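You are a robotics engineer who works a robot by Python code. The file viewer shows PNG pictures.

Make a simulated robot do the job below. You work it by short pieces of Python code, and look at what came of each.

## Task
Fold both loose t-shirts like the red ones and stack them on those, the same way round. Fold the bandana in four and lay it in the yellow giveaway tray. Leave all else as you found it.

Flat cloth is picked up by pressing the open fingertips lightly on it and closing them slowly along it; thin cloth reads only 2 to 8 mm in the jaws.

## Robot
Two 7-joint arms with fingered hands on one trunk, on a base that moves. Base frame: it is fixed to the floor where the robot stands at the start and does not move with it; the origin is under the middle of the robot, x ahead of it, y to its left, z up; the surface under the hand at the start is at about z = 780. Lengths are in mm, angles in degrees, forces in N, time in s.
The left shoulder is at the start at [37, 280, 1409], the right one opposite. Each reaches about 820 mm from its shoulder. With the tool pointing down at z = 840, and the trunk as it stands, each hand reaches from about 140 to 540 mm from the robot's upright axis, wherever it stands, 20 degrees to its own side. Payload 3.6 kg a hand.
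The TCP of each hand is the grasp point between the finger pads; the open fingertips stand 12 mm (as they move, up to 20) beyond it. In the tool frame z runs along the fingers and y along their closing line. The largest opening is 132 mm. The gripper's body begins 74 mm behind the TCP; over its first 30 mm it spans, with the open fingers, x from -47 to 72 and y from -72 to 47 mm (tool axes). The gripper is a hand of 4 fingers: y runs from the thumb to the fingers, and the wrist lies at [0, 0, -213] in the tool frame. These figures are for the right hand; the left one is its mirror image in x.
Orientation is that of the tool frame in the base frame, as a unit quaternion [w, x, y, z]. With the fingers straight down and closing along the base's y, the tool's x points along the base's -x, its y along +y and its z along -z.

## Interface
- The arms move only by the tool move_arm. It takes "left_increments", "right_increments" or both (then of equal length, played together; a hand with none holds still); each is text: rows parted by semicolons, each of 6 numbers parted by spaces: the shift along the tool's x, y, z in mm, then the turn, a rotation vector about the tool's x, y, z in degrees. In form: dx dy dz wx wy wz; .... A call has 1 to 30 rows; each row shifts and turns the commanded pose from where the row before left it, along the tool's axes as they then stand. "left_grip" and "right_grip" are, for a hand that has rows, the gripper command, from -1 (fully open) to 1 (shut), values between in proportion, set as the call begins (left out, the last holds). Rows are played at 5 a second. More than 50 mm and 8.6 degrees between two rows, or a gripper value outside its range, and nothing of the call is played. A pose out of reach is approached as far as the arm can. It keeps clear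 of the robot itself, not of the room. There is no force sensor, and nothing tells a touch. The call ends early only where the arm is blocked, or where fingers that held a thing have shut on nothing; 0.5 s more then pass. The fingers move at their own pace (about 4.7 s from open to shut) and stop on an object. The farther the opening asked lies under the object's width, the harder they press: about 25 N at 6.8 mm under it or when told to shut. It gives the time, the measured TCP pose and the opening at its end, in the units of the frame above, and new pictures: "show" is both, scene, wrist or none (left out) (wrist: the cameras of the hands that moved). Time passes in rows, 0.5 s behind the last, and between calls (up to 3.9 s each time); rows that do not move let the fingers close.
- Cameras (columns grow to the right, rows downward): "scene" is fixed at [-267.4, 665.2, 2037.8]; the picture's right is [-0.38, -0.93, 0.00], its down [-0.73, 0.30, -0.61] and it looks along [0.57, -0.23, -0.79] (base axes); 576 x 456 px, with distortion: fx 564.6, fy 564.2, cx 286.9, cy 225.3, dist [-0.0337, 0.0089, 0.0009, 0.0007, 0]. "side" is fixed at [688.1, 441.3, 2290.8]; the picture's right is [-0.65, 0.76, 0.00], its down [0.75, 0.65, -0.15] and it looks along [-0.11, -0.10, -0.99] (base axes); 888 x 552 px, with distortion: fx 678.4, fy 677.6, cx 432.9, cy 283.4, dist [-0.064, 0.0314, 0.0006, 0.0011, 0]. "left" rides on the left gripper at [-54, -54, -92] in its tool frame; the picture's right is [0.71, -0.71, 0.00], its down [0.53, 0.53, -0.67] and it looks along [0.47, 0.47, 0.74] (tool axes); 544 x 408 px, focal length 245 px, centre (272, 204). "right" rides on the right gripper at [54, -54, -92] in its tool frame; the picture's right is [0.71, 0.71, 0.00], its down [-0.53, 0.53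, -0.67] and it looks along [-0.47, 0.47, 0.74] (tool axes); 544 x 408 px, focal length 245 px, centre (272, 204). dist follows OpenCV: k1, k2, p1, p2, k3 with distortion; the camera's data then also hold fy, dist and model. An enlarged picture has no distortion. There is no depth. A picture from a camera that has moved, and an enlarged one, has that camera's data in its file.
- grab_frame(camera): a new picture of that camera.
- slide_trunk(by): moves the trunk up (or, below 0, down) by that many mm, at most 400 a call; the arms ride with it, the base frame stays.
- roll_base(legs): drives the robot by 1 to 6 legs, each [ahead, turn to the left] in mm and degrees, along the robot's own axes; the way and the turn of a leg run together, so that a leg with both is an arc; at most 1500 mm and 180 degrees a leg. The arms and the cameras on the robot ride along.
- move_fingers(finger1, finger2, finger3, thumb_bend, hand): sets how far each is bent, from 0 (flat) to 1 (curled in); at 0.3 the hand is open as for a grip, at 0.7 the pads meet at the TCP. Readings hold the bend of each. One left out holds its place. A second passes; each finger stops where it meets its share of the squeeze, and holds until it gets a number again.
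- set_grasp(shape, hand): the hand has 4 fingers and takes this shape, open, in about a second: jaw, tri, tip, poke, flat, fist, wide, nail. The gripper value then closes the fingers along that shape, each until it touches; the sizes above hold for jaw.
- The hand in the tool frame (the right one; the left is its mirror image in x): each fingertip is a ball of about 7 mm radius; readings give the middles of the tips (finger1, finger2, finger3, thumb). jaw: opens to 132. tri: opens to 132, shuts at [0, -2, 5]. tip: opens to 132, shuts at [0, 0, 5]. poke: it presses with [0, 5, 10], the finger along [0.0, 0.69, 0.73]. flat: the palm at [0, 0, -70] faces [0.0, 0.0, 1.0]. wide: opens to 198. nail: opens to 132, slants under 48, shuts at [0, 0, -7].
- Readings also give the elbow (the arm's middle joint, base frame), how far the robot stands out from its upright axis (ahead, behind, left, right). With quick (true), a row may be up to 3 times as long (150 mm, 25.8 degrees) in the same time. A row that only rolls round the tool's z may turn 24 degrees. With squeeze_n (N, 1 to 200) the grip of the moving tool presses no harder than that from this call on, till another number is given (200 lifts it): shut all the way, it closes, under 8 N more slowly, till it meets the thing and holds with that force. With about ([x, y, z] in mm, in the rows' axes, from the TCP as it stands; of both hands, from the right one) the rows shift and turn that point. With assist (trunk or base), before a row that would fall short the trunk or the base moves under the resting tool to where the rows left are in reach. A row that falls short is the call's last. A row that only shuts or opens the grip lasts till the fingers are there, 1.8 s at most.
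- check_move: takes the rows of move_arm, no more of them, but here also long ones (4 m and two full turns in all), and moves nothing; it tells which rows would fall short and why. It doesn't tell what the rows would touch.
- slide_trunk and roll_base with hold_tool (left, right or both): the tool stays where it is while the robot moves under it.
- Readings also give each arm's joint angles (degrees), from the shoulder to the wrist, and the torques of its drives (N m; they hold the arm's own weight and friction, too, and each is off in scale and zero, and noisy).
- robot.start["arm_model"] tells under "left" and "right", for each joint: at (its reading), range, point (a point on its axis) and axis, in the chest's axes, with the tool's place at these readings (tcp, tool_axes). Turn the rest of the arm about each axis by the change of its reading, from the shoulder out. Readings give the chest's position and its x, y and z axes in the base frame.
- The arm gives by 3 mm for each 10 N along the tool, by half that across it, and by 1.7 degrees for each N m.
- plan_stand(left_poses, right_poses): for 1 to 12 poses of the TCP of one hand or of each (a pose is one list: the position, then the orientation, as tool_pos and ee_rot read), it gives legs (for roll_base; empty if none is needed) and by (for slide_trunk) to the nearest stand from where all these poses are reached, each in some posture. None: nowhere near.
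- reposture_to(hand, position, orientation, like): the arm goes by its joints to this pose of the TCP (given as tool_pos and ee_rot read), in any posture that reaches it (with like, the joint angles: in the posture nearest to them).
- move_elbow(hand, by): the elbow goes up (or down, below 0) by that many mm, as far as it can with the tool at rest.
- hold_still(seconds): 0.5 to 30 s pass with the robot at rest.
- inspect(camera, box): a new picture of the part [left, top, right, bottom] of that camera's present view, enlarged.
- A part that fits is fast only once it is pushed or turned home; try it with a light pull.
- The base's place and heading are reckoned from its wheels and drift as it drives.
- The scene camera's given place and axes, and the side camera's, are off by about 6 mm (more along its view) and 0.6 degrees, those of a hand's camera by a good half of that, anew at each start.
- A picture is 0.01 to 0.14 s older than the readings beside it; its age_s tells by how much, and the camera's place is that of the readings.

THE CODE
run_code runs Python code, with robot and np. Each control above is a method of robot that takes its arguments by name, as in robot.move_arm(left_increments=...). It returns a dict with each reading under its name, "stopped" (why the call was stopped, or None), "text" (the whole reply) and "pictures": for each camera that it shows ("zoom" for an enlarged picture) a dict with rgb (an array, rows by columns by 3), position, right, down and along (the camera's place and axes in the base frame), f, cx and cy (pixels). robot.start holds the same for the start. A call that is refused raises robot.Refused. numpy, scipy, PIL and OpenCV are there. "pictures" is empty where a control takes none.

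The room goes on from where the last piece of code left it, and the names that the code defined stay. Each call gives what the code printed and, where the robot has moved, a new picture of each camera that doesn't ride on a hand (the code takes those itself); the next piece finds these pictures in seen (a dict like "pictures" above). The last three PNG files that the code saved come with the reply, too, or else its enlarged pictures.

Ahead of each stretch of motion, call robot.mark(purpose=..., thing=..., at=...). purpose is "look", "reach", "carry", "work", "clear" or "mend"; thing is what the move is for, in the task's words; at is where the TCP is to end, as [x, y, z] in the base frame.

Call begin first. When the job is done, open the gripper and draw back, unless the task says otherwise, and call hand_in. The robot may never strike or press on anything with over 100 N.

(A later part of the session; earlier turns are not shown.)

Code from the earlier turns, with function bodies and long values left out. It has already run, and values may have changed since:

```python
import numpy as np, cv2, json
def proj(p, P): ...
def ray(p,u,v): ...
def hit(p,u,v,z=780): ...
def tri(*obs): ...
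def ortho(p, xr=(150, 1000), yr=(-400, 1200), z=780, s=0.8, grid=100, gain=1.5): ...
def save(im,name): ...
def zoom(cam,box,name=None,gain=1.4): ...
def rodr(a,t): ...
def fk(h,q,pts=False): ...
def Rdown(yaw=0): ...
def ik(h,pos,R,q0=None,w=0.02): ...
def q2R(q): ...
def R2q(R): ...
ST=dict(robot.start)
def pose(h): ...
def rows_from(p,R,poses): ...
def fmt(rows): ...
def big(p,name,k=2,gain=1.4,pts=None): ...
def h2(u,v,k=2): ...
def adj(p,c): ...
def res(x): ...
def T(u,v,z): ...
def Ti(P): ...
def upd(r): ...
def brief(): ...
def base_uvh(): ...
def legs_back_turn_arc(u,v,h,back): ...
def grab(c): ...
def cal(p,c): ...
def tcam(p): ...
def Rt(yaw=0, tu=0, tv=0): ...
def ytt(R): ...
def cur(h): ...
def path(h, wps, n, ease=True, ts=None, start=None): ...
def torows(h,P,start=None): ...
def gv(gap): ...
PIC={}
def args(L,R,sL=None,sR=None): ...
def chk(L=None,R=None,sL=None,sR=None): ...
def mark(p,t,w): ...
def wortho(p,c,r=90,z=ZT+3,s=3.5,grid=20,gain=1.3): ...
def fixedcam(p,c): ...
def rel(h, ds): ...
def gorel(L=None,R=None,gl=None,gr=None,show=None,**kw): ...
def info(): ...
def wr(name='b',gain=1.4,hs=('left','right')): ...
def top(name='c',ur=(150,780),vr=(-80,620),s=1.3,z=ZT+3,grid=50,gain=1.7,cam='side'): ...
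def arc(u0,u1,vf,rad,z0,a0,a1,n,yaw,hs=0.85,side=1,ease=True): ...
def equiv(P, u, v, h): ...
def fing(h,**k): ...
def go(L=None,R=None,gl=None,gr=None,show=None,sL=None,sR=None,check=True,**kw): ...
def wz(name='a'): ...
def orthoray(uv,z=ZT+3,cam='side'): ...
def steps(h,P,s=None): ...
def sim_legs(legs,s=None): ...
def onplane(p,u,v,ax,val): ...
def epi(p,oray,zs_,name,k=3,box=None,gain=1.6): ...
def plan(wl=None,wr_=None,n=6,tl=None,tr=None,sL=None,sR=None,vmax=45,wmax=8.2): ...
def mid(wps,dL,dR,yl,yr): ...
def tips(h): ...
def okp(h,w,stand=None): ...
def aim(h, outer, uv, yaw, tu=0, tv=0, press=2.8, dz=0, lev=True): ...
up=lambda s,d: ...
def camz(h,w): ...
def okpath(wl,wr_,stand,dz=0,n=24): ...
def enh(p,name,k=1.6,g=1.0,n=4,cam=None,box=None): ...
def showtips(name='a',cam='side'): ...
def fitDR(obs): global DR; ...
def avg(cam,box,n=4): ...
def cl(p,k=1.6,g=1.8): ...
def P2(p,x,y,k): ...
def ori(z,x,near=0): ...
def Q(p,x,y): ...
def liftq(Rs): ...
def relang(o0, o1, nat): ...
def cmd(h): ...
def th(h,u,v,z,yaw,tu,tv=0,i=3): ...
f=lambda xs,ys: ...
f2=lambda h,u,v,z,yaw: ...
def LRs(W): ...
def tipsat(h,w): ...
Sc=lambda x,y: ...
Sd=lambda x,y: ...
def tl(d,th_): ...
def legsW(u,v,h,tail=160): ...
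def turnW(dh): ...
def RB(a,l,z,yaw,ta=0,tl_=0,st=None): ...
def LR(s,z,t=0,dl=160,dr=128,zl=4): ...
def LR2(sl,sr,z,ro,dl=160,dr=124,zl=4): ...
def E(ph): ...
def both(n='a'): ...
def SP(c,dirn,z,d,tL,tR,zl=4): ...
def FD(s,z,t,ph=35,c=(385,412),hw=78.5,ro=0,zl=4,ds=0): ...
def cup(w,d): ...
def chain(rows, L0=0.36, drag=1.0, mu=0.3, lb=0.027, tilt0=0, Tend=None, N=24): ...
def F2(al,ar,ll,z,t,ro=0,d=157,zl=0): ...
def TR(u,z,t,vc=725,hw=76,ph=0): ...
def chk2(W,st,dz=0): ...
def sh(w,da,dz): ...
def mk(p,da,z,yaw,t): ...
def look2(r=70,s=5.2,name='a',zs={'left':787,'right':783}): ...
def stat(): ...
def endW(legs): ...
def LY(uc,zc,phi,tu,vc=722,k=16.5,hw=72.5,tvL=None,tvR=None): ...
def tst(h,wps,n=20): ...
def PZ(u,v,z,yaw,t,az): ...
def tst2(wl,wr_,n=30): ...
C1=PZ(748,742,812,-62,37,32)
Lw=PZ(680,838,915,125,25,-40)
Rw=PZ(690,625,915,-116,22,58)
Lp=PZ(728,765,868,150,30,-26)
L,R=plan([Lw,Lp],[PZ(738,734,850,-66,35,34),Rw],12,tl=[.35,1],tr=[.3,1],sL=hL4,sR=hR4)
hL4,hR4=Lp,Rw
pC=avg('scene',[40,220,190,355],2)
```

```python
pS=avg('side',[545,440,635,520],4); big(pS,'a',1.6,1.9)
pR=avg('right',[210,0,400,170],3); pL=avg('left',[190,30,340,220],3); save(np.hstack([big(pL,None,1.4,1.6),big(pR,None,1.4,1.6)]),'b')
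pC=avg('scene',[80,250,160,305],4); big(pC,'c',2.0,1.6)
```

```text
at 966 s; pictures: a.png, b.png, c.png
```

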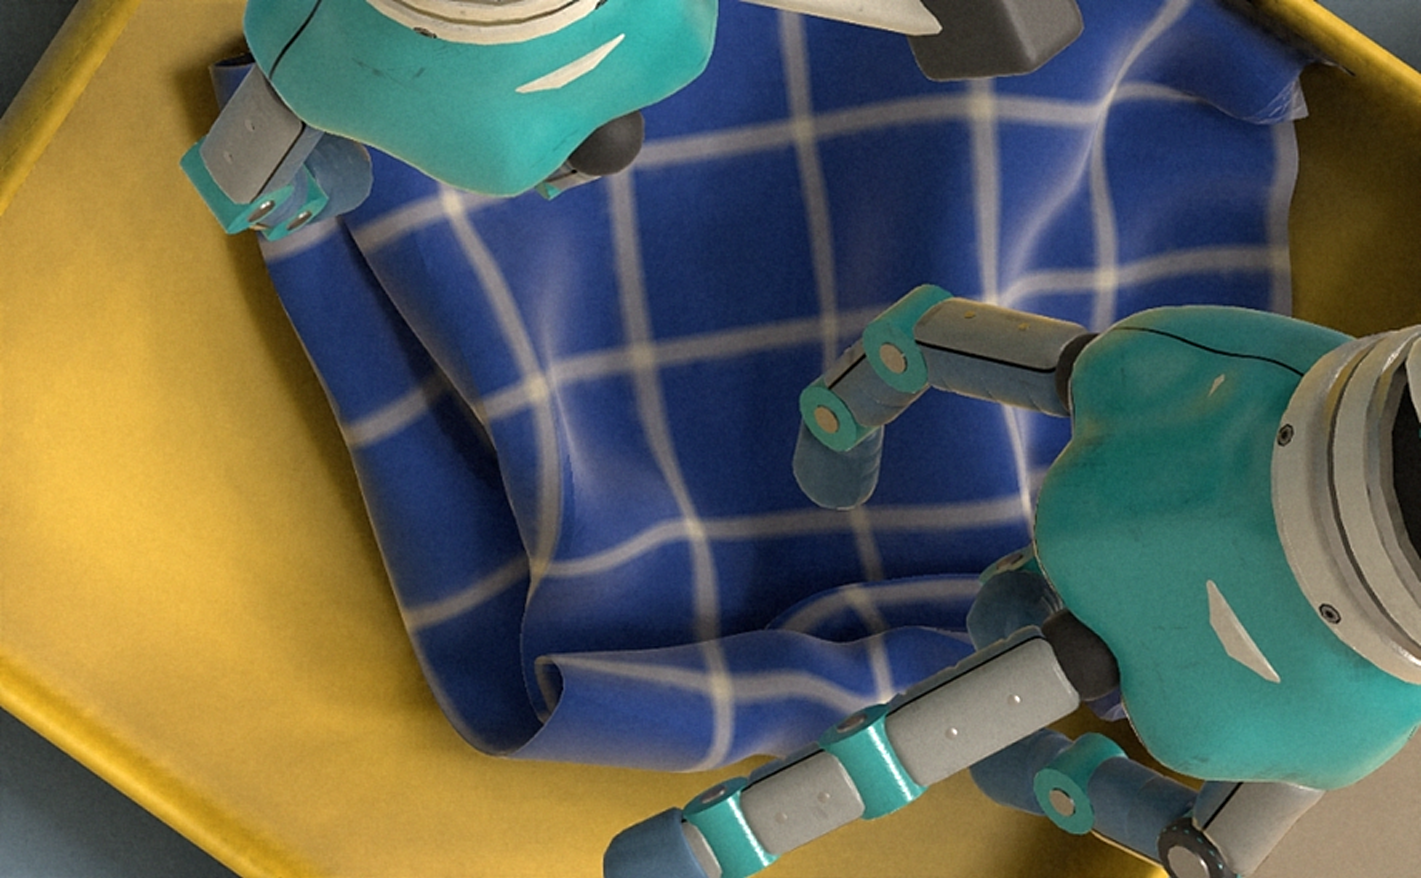

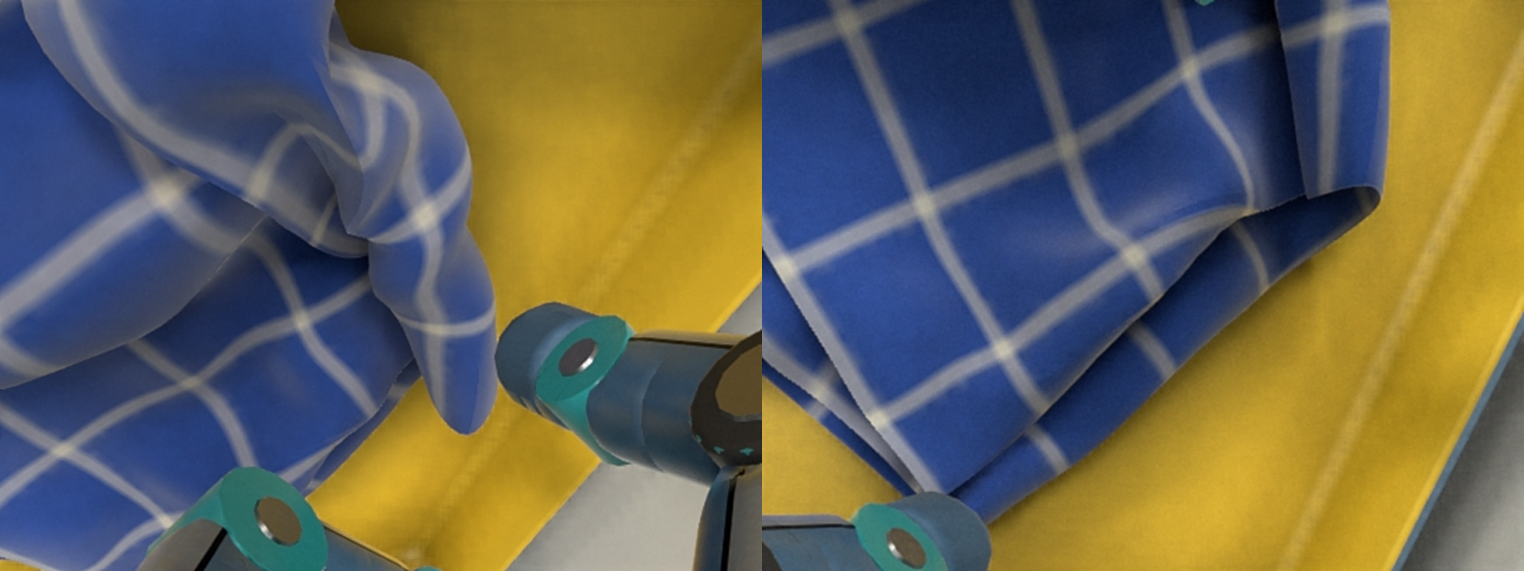

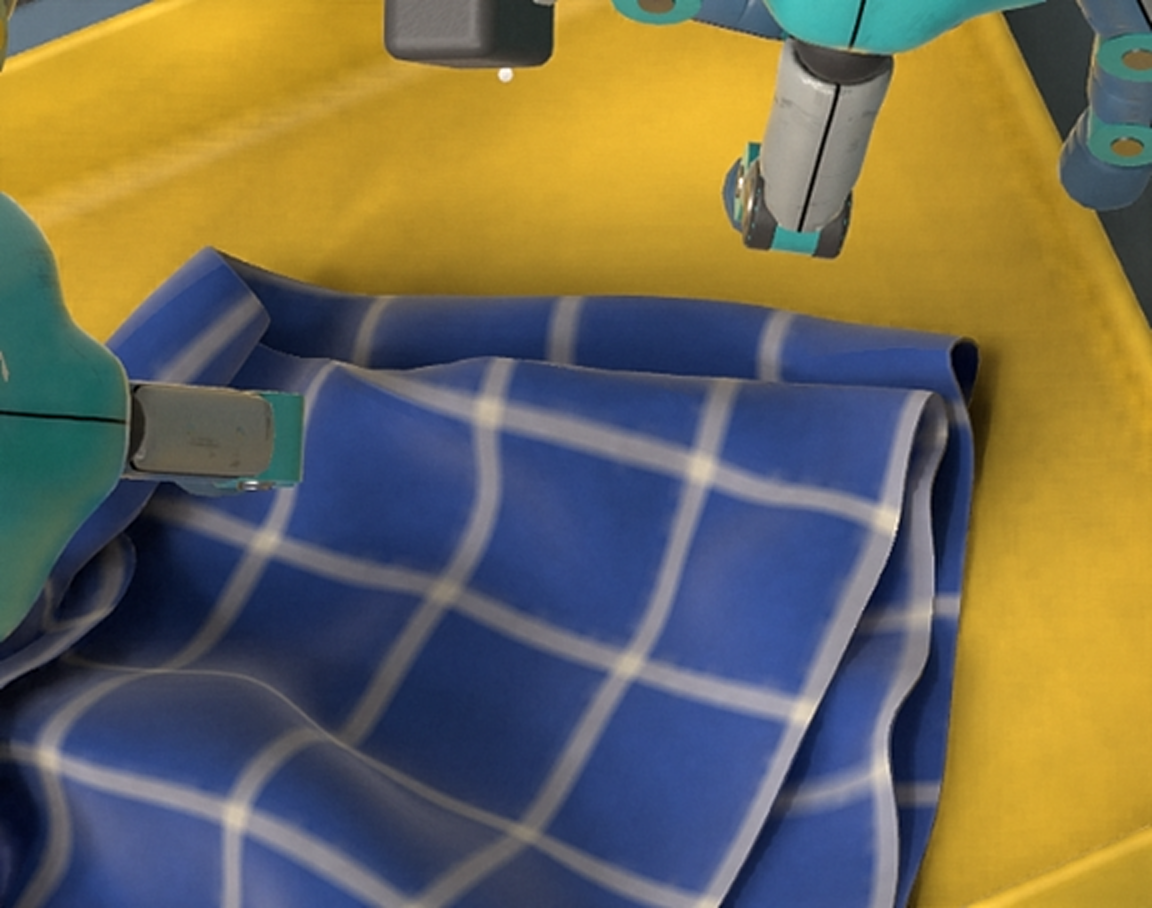

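```python
print('lip',tri((pS,540/1.6,657/1.6),(pR,546/1.4,197/1.4),(pC,268/2,320/2)))
print('lip stripe x',tri((pS,720/1.6,690/1.6),(pR,571/1.4,24/1.4),(pL,432/1.4,327/1.4)))
print('outer',tri((pS,500/1.6,755/1.6),(pR,617/1.4,197/1.4),(pC,212/2,248/2)))
print('L1 cross a',tri((pS,698/1.6,528/1.6),(pR,425/1.4,68/1.4),(pC,265/2,542/2)))
print('L1 cross b',tri((pS,640/1.6,355/1.6),(pR,305/1.4,143/1.4),(pC,445/2,592/2)))
print('L1 cross c',tri((pS,452/1.6,200/1.6),(pR,238/1.4,352/1.4),(pC,703/2,467/2)))
print('L3 end',tri((pS,212/1.6,65/1.6),(pC,968/2,340/2)))
print('L3 edge',tri((pS,408/1.6,620/1.6),(pR,503/1.4,283/1.4),(pC,380/2,296/2)))
print('L1 end',tri((pR,172/1.4,492/1.4),(pC,930/2,392/2)))
print(tri((pL,302/1.4,322/1.4),(pS,698/1.6,528/1.6)),tri((pL,190/1.4,383/1.4),(pS,640/1.6,355/1.6)))
for a in[(302,322),(190,383)]: print(hit(pL,a[0]/1.4,a[1]/1.4,792))
```

```text
lip (array([772.52, 729.85, 801.68]), [3.6878872090336134, 11.064655069339102, 8.285749860157367])
lip stripe x (array([757.21, 753.84, 820.15]), [6.001043385592914, 6.490622412660988, 2.0077971874567053])
outer (array([792.41, 734.5 , 802.77]), [2.9324255839358426, 9.639787264096647, 8.155507914005113])
L1 cross a (array([735.62, 746.76, 786.32]), [4.918602507598207, 9.770105824866786, 6.527062309769209])
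L1 cross b (array([712.67, 721.34, 781.63]), [3.690342925660309, 8.192619625664134, 6.239751323068334])
L1 cross c (array([705.78, 670.1 , 798.26]), [1.2607639788698946, 8.497313018854493, 7.392437728011312])
L3 end (array([710.63, 621.87, 791.3 ]), [3.3753416861695924, 3.3753416861696506])
L3 edge (array([780.56, 709.88, 784.59]), [2.123500325260325, 10.12827054585384, 8.929323283443964])
L1 end (array([695.13, 630.37, 808.16]), [5.715336691601579, 5.715336691601665])
(array([733.03, 744.1 , 806.81]), [2.1265976550682884, 2.126597655068395]) (array([711.67, 718.64, 799.  ]), [2.357409237345871, 2.357409237345684])
[743.14 730.51 792.  ]
[716.35 711.37 792.  ]
at 966 s; pictures: none, as the robot has not moved
```

```python
for z in(800,810,820): print(z,hit(pL,470/1.4,433/1.4,z).round(0),hit(pL,432/1.4,327/1.4,z).round(0),hit(pL,494/1.4,320/1.4,z).round(0),hit(pL,398/1.4,320/1.4,z).round(0))
pL0=pL
wl=PZ(757,750,835,150,33,-30)
print(tst2([wl,PZ(765,748,797,150,35,-30)],None))
mark('reach','bandana',wl)
L,_=plan([wl],None,4,sL=hL4); go(L,None,sL=hL4,show='wrist'); hL4=wl
stat(); print(ST['right_bend'])
pL=avg('left',[170,40,400,260],2); big(pL,'a',1.6,1.6)
```

```text
800 [811. 684. 800.] [776. 734. 800.] [796. 736. 800.] [765. 737. 800.]
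810 [800. 698. 810.] [768. 744. 810.] [786. 745. 810.] [758. 747. 810.]
820 [788. 712. 820.] [759. 754. 820.] [776. 755. 820.] [750. 757. 820.]
ok
left [756.2 749.5 834.7 150.1  28.7 -16.4] [757.  750.  835.  150.   28.6 -16.5] [-0.4, 30.4, 5.5] [0.2, -29.0, 5.7] 40.2
[[743.4 721.9 829.8]
 [773.5 773.1 830.1]]
right [ 690.5  625.6  916.3 -116.1   11.9   18.7] [ 690.   625.   915.  -116.    11.7   18.7] [-0.2, 29.4, 5.8] [0.4, -15.5, 4.6] 35.0
[[717.8 614.1 912.1]
 [677.7 634.3 911.5]]
[1.0, 0.56, 0.79, 0.64]
at 967 s; pictures: scene, side, a.png
```

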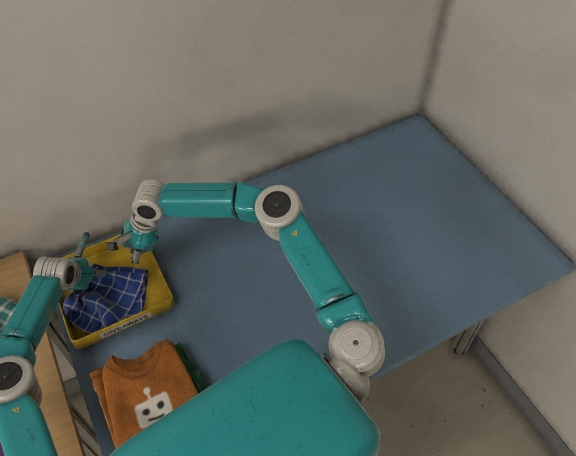

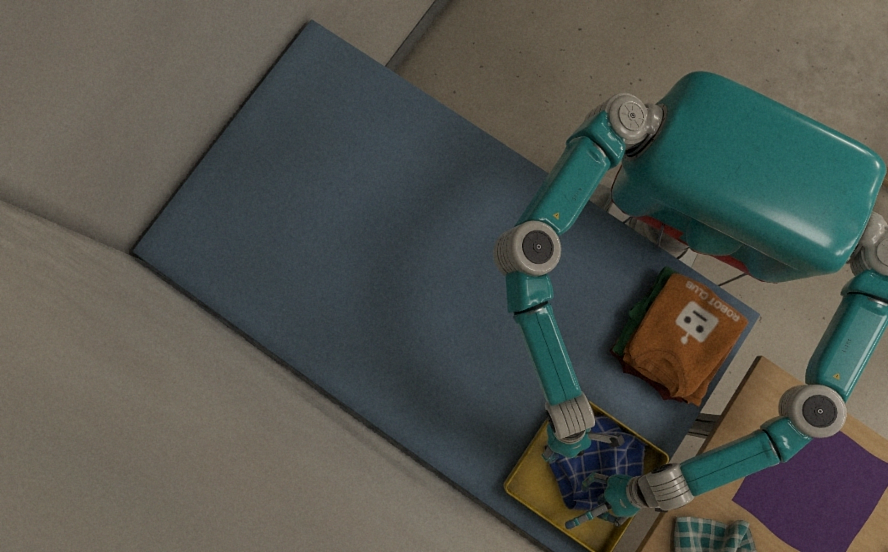

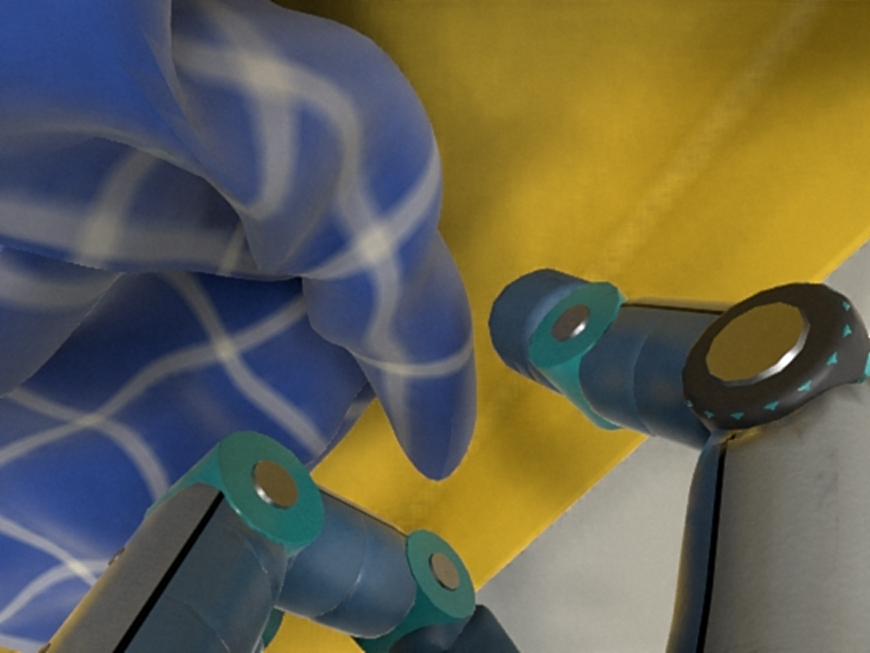

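```python
print('lip stripe x',tri((pL0,432/1.4,327/1.4),(pL,392/1.6,368/1.6),(pS,720/1.6,690/1.6)))
print('end',tri((pL0,468/1.4,433/1.4),(pL,438/1.6,479/1.6)))
print('cross a',tri((pL0,302/1.4,322/1.4),(pL,226/1.6,349/1.6),(pS,698/1.6,528/1.6)))
print('cross b',tri((pL0,190/1.4,383/1.4),(pL,90/1.6,420/1.6),(pS,640/1.6,355/1.6)))
print('cross top',tri((pL0,425/1.4,217/1.4),(pL,372/1.6,245/1.6),(pS,882/1.6,700/1.6)))
for z in(805,820): print(z,[hit(pS,x/1.6,y/1.6,z).round(0) for x,y in[(540,657),(500,755),(620,765),(620,652),(715,770),(715,640)]])
```

```text
lip stripe x (array([755.6 , 758.92, 823.75]), [0.7848743049775039, 1.4149052907527526, 1.2113467337630637])
end (array([779.78, 722.18, 826.99]), [0.024308531708337043, 0.024308531708158068])
cross a (array([734.4 , 744.6 , 805.49]), [1.3029011519438896, 2.769360723812863, 3.466141638555819])
cross b (array([713.07, 718.78, 797.91]), [1.2457261454817767, 2.767303107102694, 3.7324807917818807])
cross top (array([741.21, 786.6 , 825.64]), [1.4496533783657484, 2.2867098327563076, 3.2503095935336996])
805 [array([769., 731., 805.]), array([789., 734., 805.]), array([778., 755., 805.]), array([760., 744., 805.]), array([768., 771., 805.]), array([747., 758., 805.])]
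820 [array([769., 727., 820.]), array([789., 731., 820.]), array([777., 751., 820.]), array([759., 740., 820.]), array([768., 767., 820.]), array([747., 754., 820.])]
at 967 s; pictures: none, as the robot has not moved
```

```python
wl=PZ(770,748,813,132,36,-30)
print(tst2([wl],None)); print(np.round(tipsat('left',np.array(wl)),0))
mark('reach','bandana',wl)
L,_=plan([wl],None,4,sL=hL4); go(L,None,sL=hL4,show='wrist'); hL4=wl
stat()
pL=avg('left',[170,40,400,260],2); big(pL,'a',1.6,1.6)
pR=avg('right',[250,0,450,150],2); big(pR,'b',1.6,1.6)
pS=avg('side',[545,440,635,520],2); big(pS,'c',1.3,1.9)
```

```text
ok
[[760. 748. 854.]
 [752. 725. 803.]
 [814. 688. 877.]
 [793. 766. 814.]]
left [769.1 747.7 813.2 132.   31.3 -18. ] [770.  748.  813.  132.   31.2 -18. ] [-0.4, 30.4, 5.5] [0.2, -29.0, 5.7] 40.2
[[750.7 725.1 803. ]
 [792.2 766.1 814. ]]
right [ 690.4  625.5  916.3 -116.1   11.9   18.7] [ 690.   625.   915.  -116.    11.7   18.7] [-0.2, 29.4, 5.8] [0.3, -14.8, 4.7] 34.6
[[717.7 614.  912.1]
 [678.2 633.8 911.4]]
at 969 s; pictures: scene, side, a.png, b.png, c.png
```

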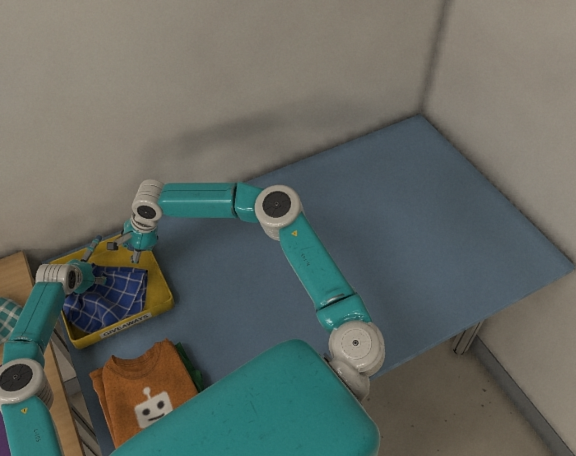

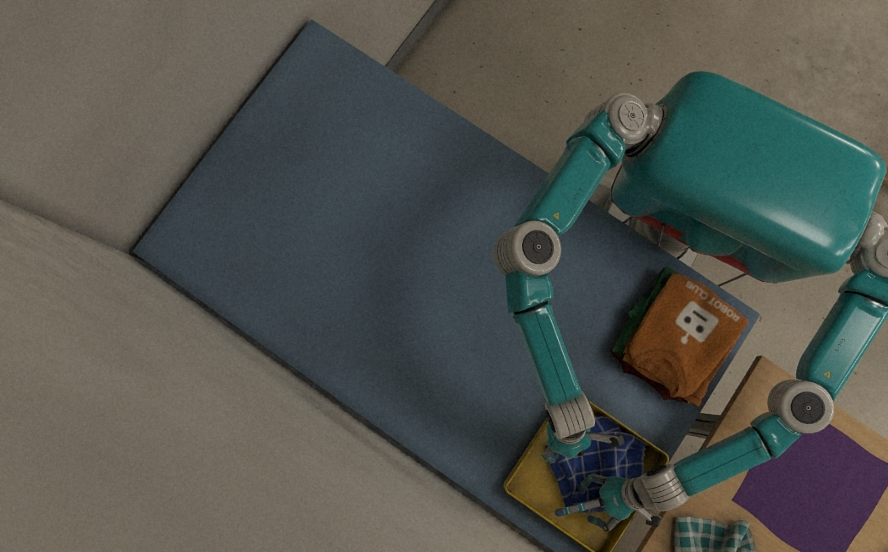

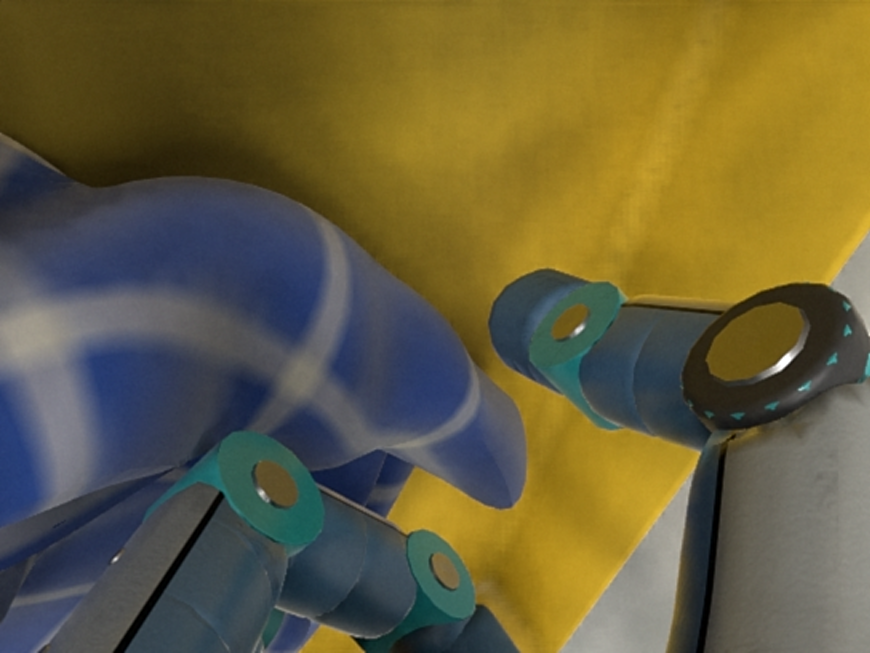

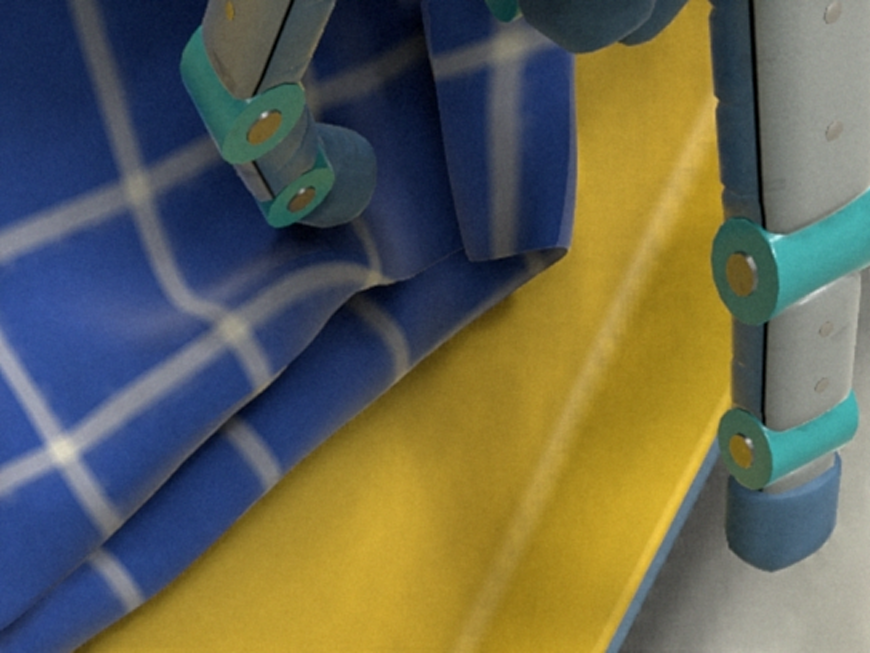

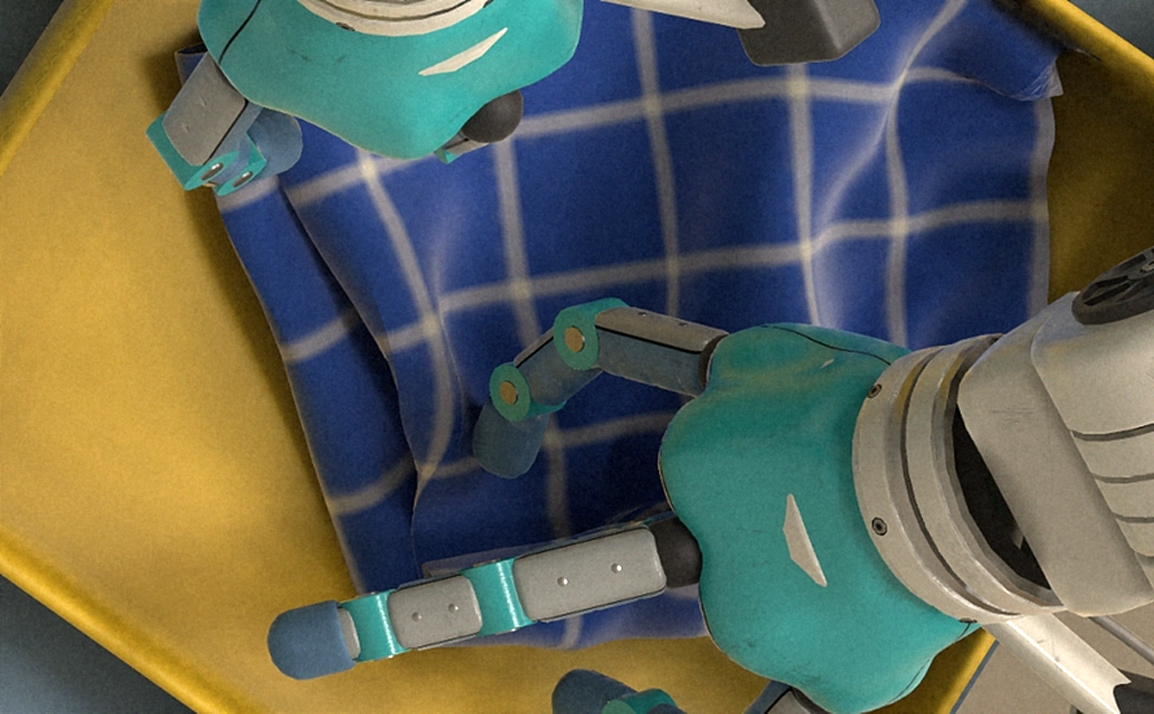

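```python
mark('work','bandana',hL4)
fing('left',finger2=0.65,thumb_bend=0.63)
pR=avg('right',[250,0,450,150],1); a1=big(pR,None,1.4,1.6)
fing('left',finger2=0.745,thumb_bend=0.735)
stat()
pL=avg('left',[170,40,400,260],2); big(pL,'a',1.6,1.6)
pR=avg('right',[250,0,450,150],2); save(np.hstack([a1,big(pR,None,1.4,1.6)]),'b')
```

```text
left [1.0, 0.65, 0.0, 0.63] [[17.6, -0.7, -38.9], [-0.5, 14.9, 5.8], [97.5, 0.2, -11.7], [0.1, -18.1, 5.6]]
left [1.0, 0.69, 0.0, 0.71] [[17.6, -0.7, -38.9], [0.1, 7.8, 4.5], [97.5, 0.2, -11.7], [-0.1, -4.8, 3.6]]
left [769.2 748.1 813.3 132.1  31.3 -17.9] [770.  748.  813.  132.   31.2 -18. ] [0.1, 7.8, 4.5] [-0.1, -4.8, 3.6] 31.5
[[766.2 741.3 808.3]
 [774.3 750.5 811.2]]
right [ 690.5  625.5  916.2 -116.1   11.9   18.7] [ 690.   625.   915.  -116.    11.7   18.7] [-0.2, 29.4, 5.8] [-0.4, -13.0, 2.4] 33.8
[[717.8 614.  912. ]
 [679.2 631.7 913.3]]
at 971 s; pictures: scene, side, a.png, b.png
```

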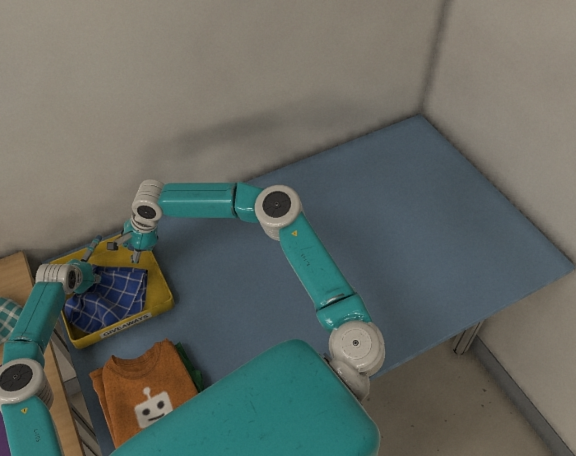

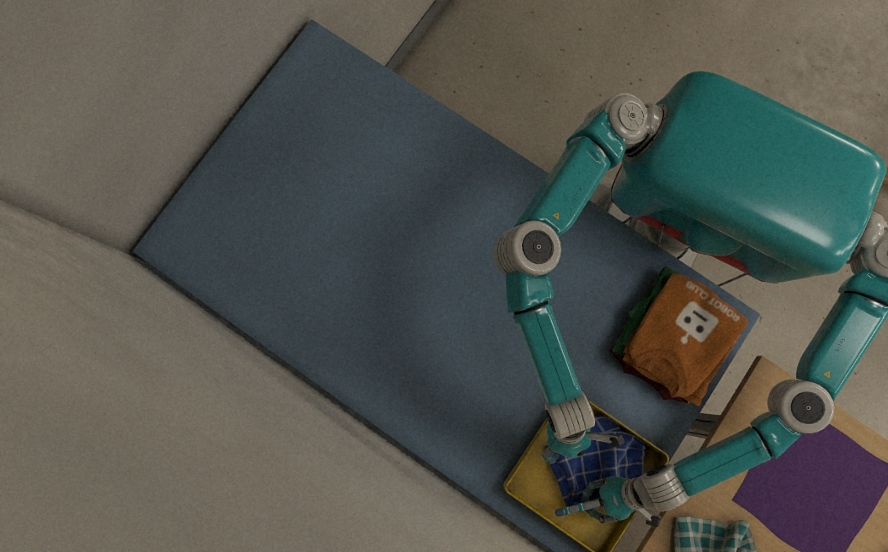

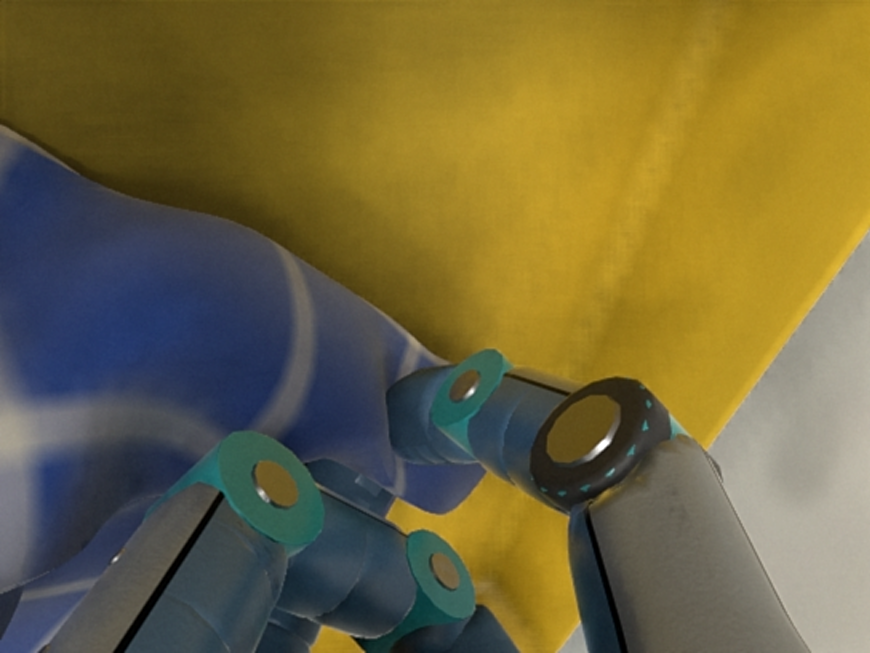

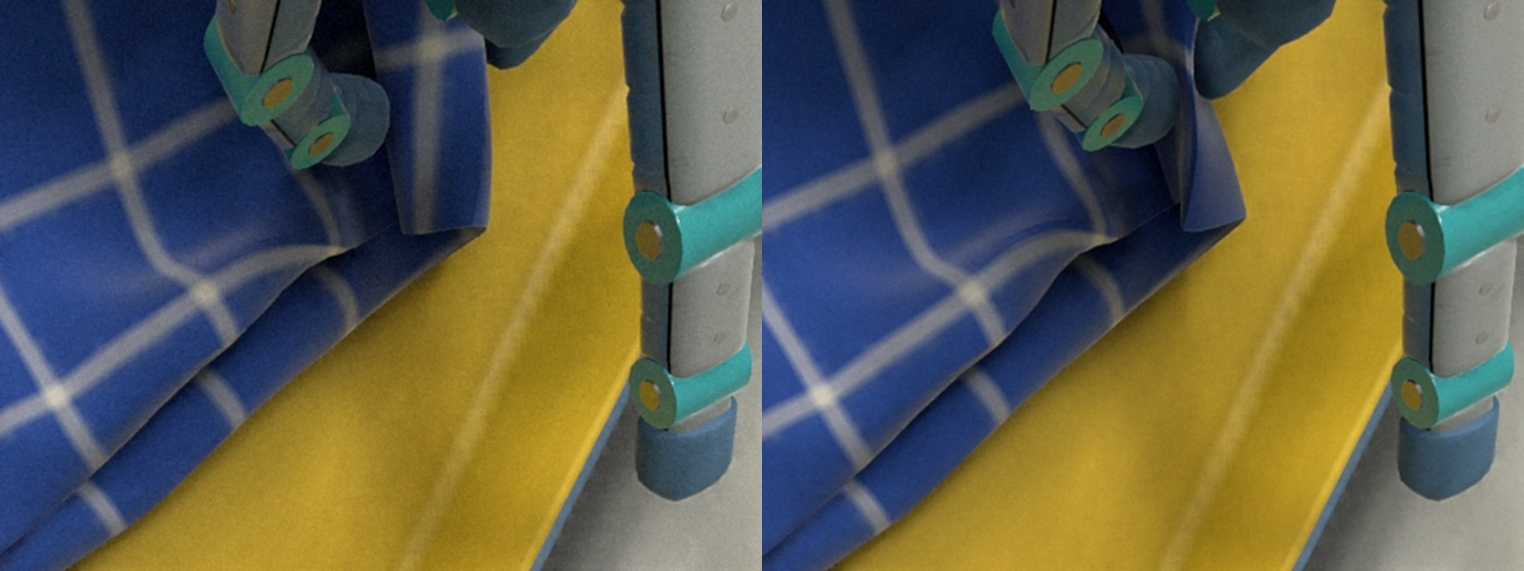

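```python
wl=PZ(780,780,842,138,35,-26); wr_=PZ(705,668,862,-116,22,62)
print(tst2([wl],[wr_,PZ(708,678,797,-116,23,62)]))
mark('mend','bandana',wl)
L,R=plan([wl],[wr_],7,sL=hL4,sR=hR4); go(L,R,sL=hL4,sR=hR4,show='wrist'); hL4,hR4=wl,wr_
stat(); print(ST['right_bend'],ST['right_fingertips']); wr('b')
pR0=avg('right',[150,30,420,270],2); big(pR0,'a',1.6,1.6)
pC=avg('scene',[60,235,180,345],2); big(pC,'c',1.9,1.6)
```

```text
ok
left [779.1 780.  842.1 137.9  31.8 -15.4] [780.  780.  842.  138.   31.5 -15.3] [0.6, 8.5, 4.6] [0.1, -5.6, 3.3] 30.7
[[776.6 772.  837.3]
 [784.4 783.4 840.4]]
right [ 704.6  668.4  862.9 -116.2   10.1   19.2] [ 705.   668.   862.  -116.    10.3   19.4] [-0.2, 29.4, 5.8] [-0.4, -13.0, 2.4] 33.8
[[731.9 657.1 857.7]
 [693.2 674.6 860.4]]
[1.0, 0.56, 0.88, 0.65] [[-16.4, 0.6, -41.0], [-0.2, 29.4, 5.8], [12.1, 0.0, -20.6], [-0.4, -13.0, 2.4]]
at 973 s; pictures: scene, side, b.png, a.png, c.png
```

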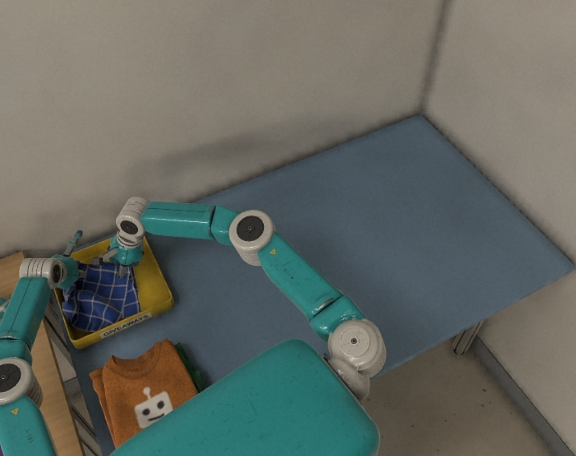

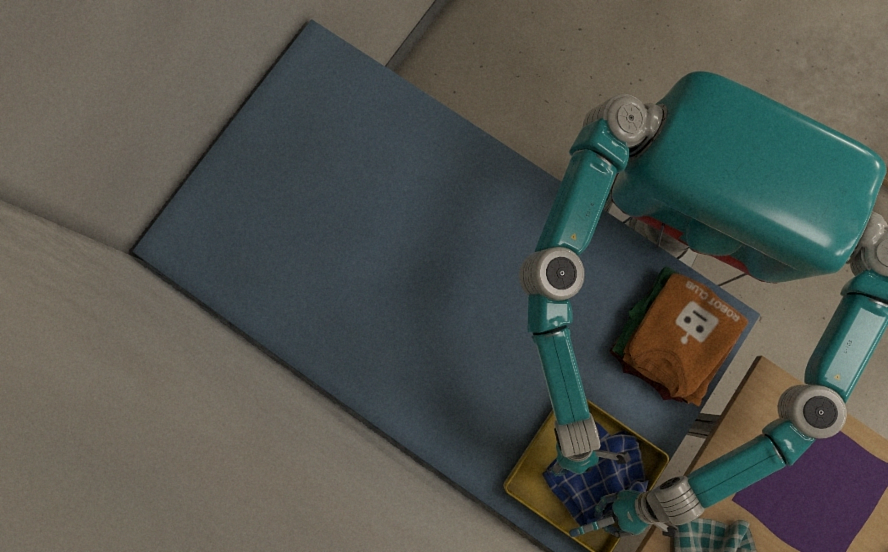

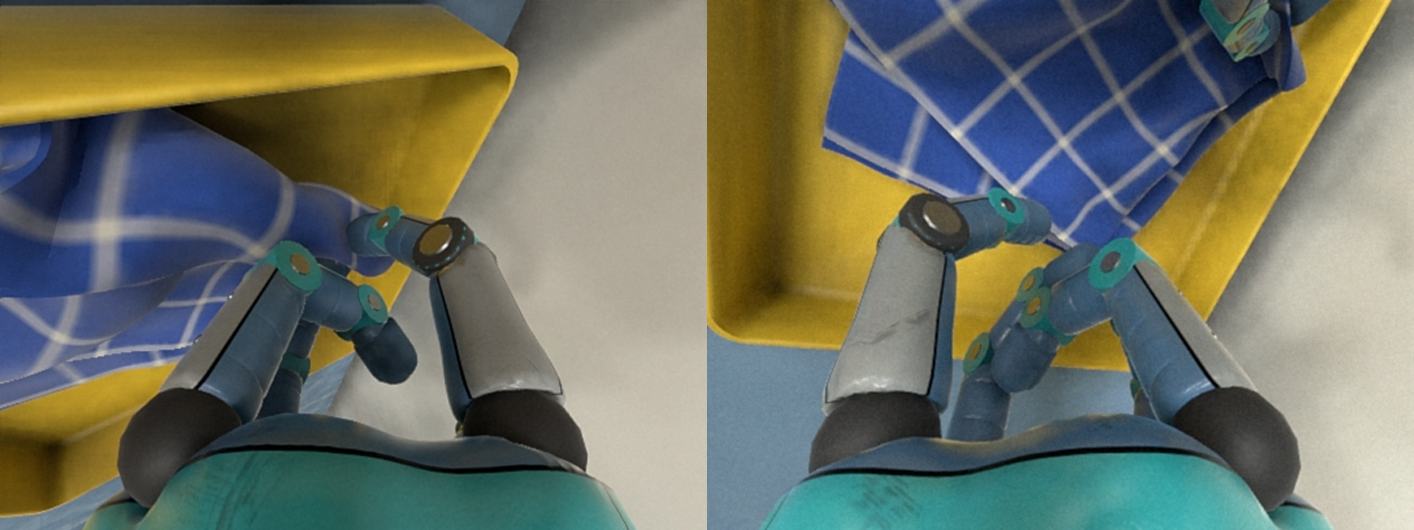

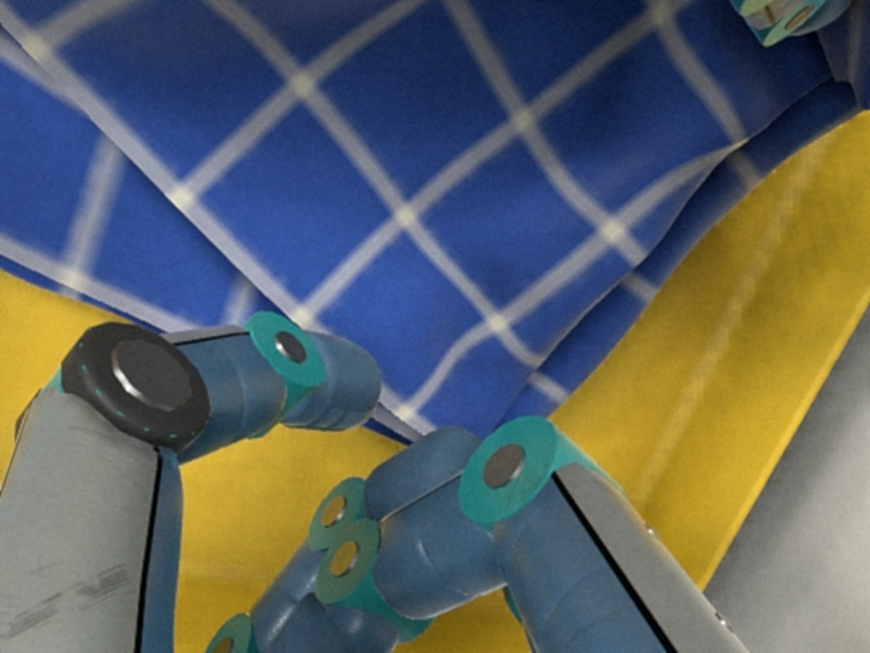

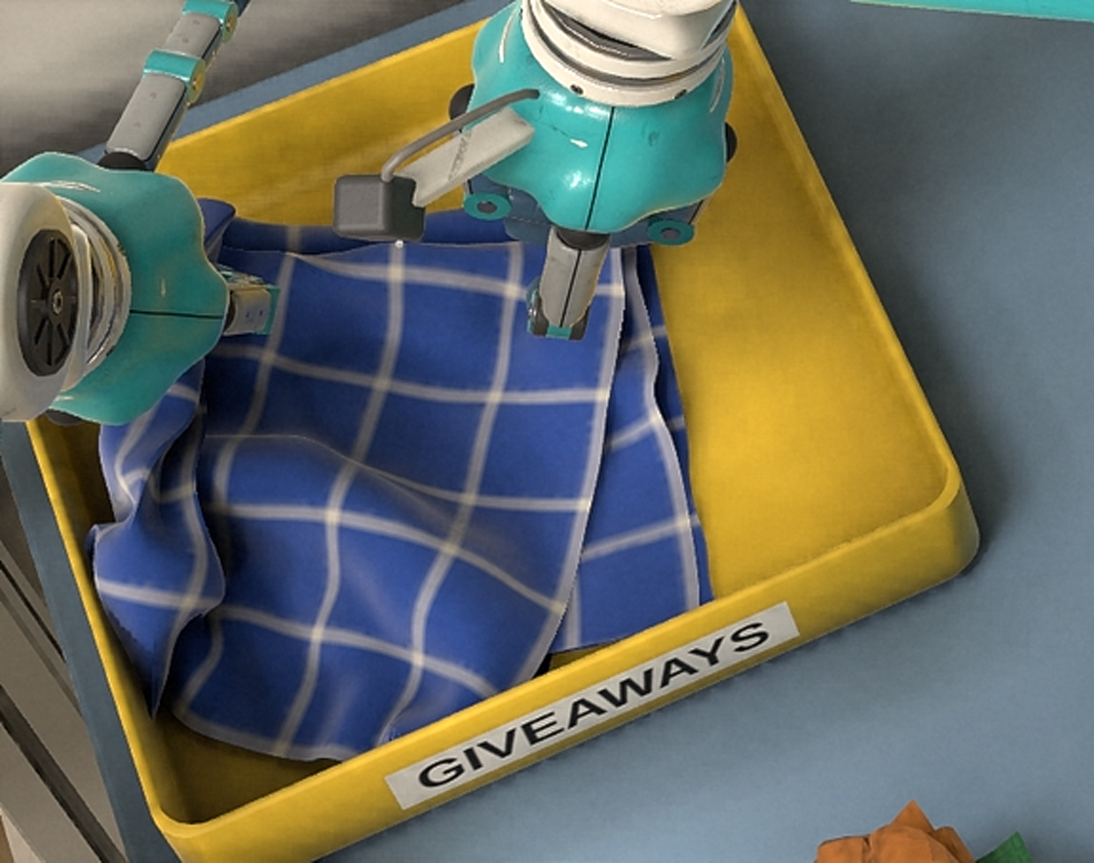

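```python
p=robot.inspect(camera='right',box=[120,20,450,300])['pictures']['zoom']
im1=wortho(p,(715,690),r=70,z=790,s=5.2,grid=20,gain=1.6)
im2=top(None,ur=(645,785),vr=(620,760),s=5.2,z=793,grid=20,gain=1.8)
save(np.hstack([im1,im2]),'a')
# triangulate with the earlier right view is not possible (cloth moved); use the scene camera
for n,(a,b) in {'c1':((497,322),(517,290)),'c2':((405,215),(495,397)),'hem':((405,412),(618,290))}.items(): print(n,tri((pR0,a[0]/1.6,a[1]/1.6),(pC,b[0]/1.9,b[1]/1.9)),hit(pR0,a[0]/1.6,a[1]/1.6,790).round(0))
```

```text
c1 (array([737.45, 694.29, 807.73]), [7.895639291929499, 7.895639291929318]) [751. 685. 790.]
c2 (array([720.1 , 713.39, 773.9 ]), [7.751011615765119, 7.751011615765018]) [716. 706. 790.]
hem (array([717.51, 666.23, 813.68]), [6.894391755314461, 6.8943917553143725]) [732. 653. 790.]
at 973 s; pictures: a.png
```

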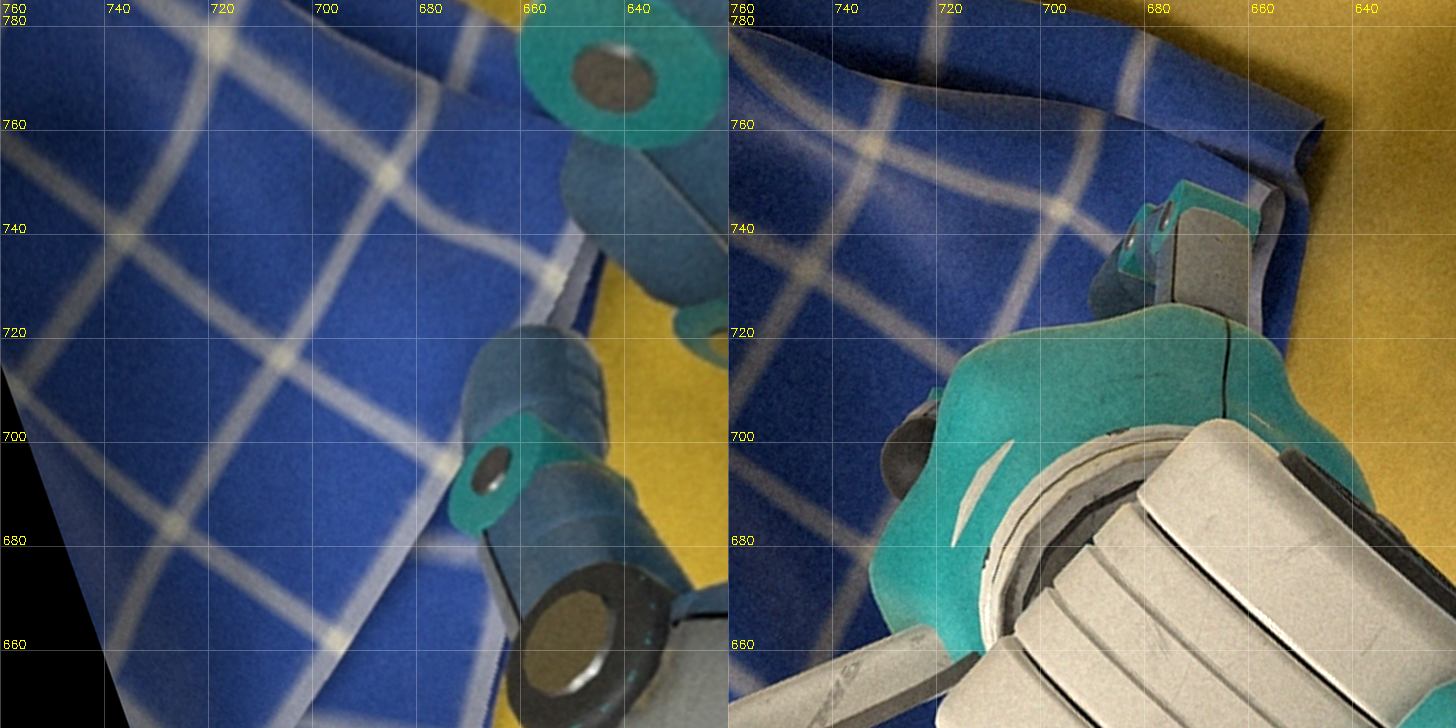

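```python
fing('right',finger2=0.46)
w=PZ(0,0,0,-128,27,52)
wr_=aim('right',1,(776,647),-128,w[4],w[5],press=-18); print(np.round(wr_,1)); print(np.round(tipsat('right',np.array(wr_)),0))
print(tst2(None,[wr_,up(wr_,-18)]))
mark('reach','bandana',wr_)
_,R=plan(None,[wr_],6,sR=hR4); go(None,R,sR=hR4,show='wrist'); hR4=wr_
stat()
pR=avg('right',[150,30,420,270],2); big(pR,'a',1.6,1.6)
pS=avg('side',[530,440,620,520],2); big(pS,'b',1.3,1.9)
pC=avg('scene',[80,235,180,320],2); big(pC,'c',1.7,1.6)
```

```text
right [1.0, 0.46, 0.88, 0.65] [[-16.4, 0.6, -41.0], [0.2, 45.7, 5.0], [12.1, 0.0, -20.6], [-0.4, -13.0, 2.4]]
[ 738.6  673.6  808.7 -128.    18.3   20. ]
[[718. 648. 838.]
 [776. 647. 806.]
 [739. 675. 833.]
 [729. 682. 806.]]
ok
left [779.1 780.1 842.2 138.   31.5 -15.4] [780.  780.  842.  138.   31.5 -15.3] [0.6, 8.5, 4.6] [0.1, -5.6, 3.3] 30.7
[[776.6 772.1 837.4]
 [784.4 783.5 840.4]]
right [ 738.9  674.1  809.4 -127.9   17.9   20.2] [ 738.6  673.6  808.7 -128.    18.3   20. ] [0.2, 45.7, 5.0] [-0.4, -13.0, 2.4] 33.8
[[776.4 647.7 806.4]
 [729.2 682.7 806.7]]
at 975 s; pictures: scene, side, a.png, b.png, c.png
```

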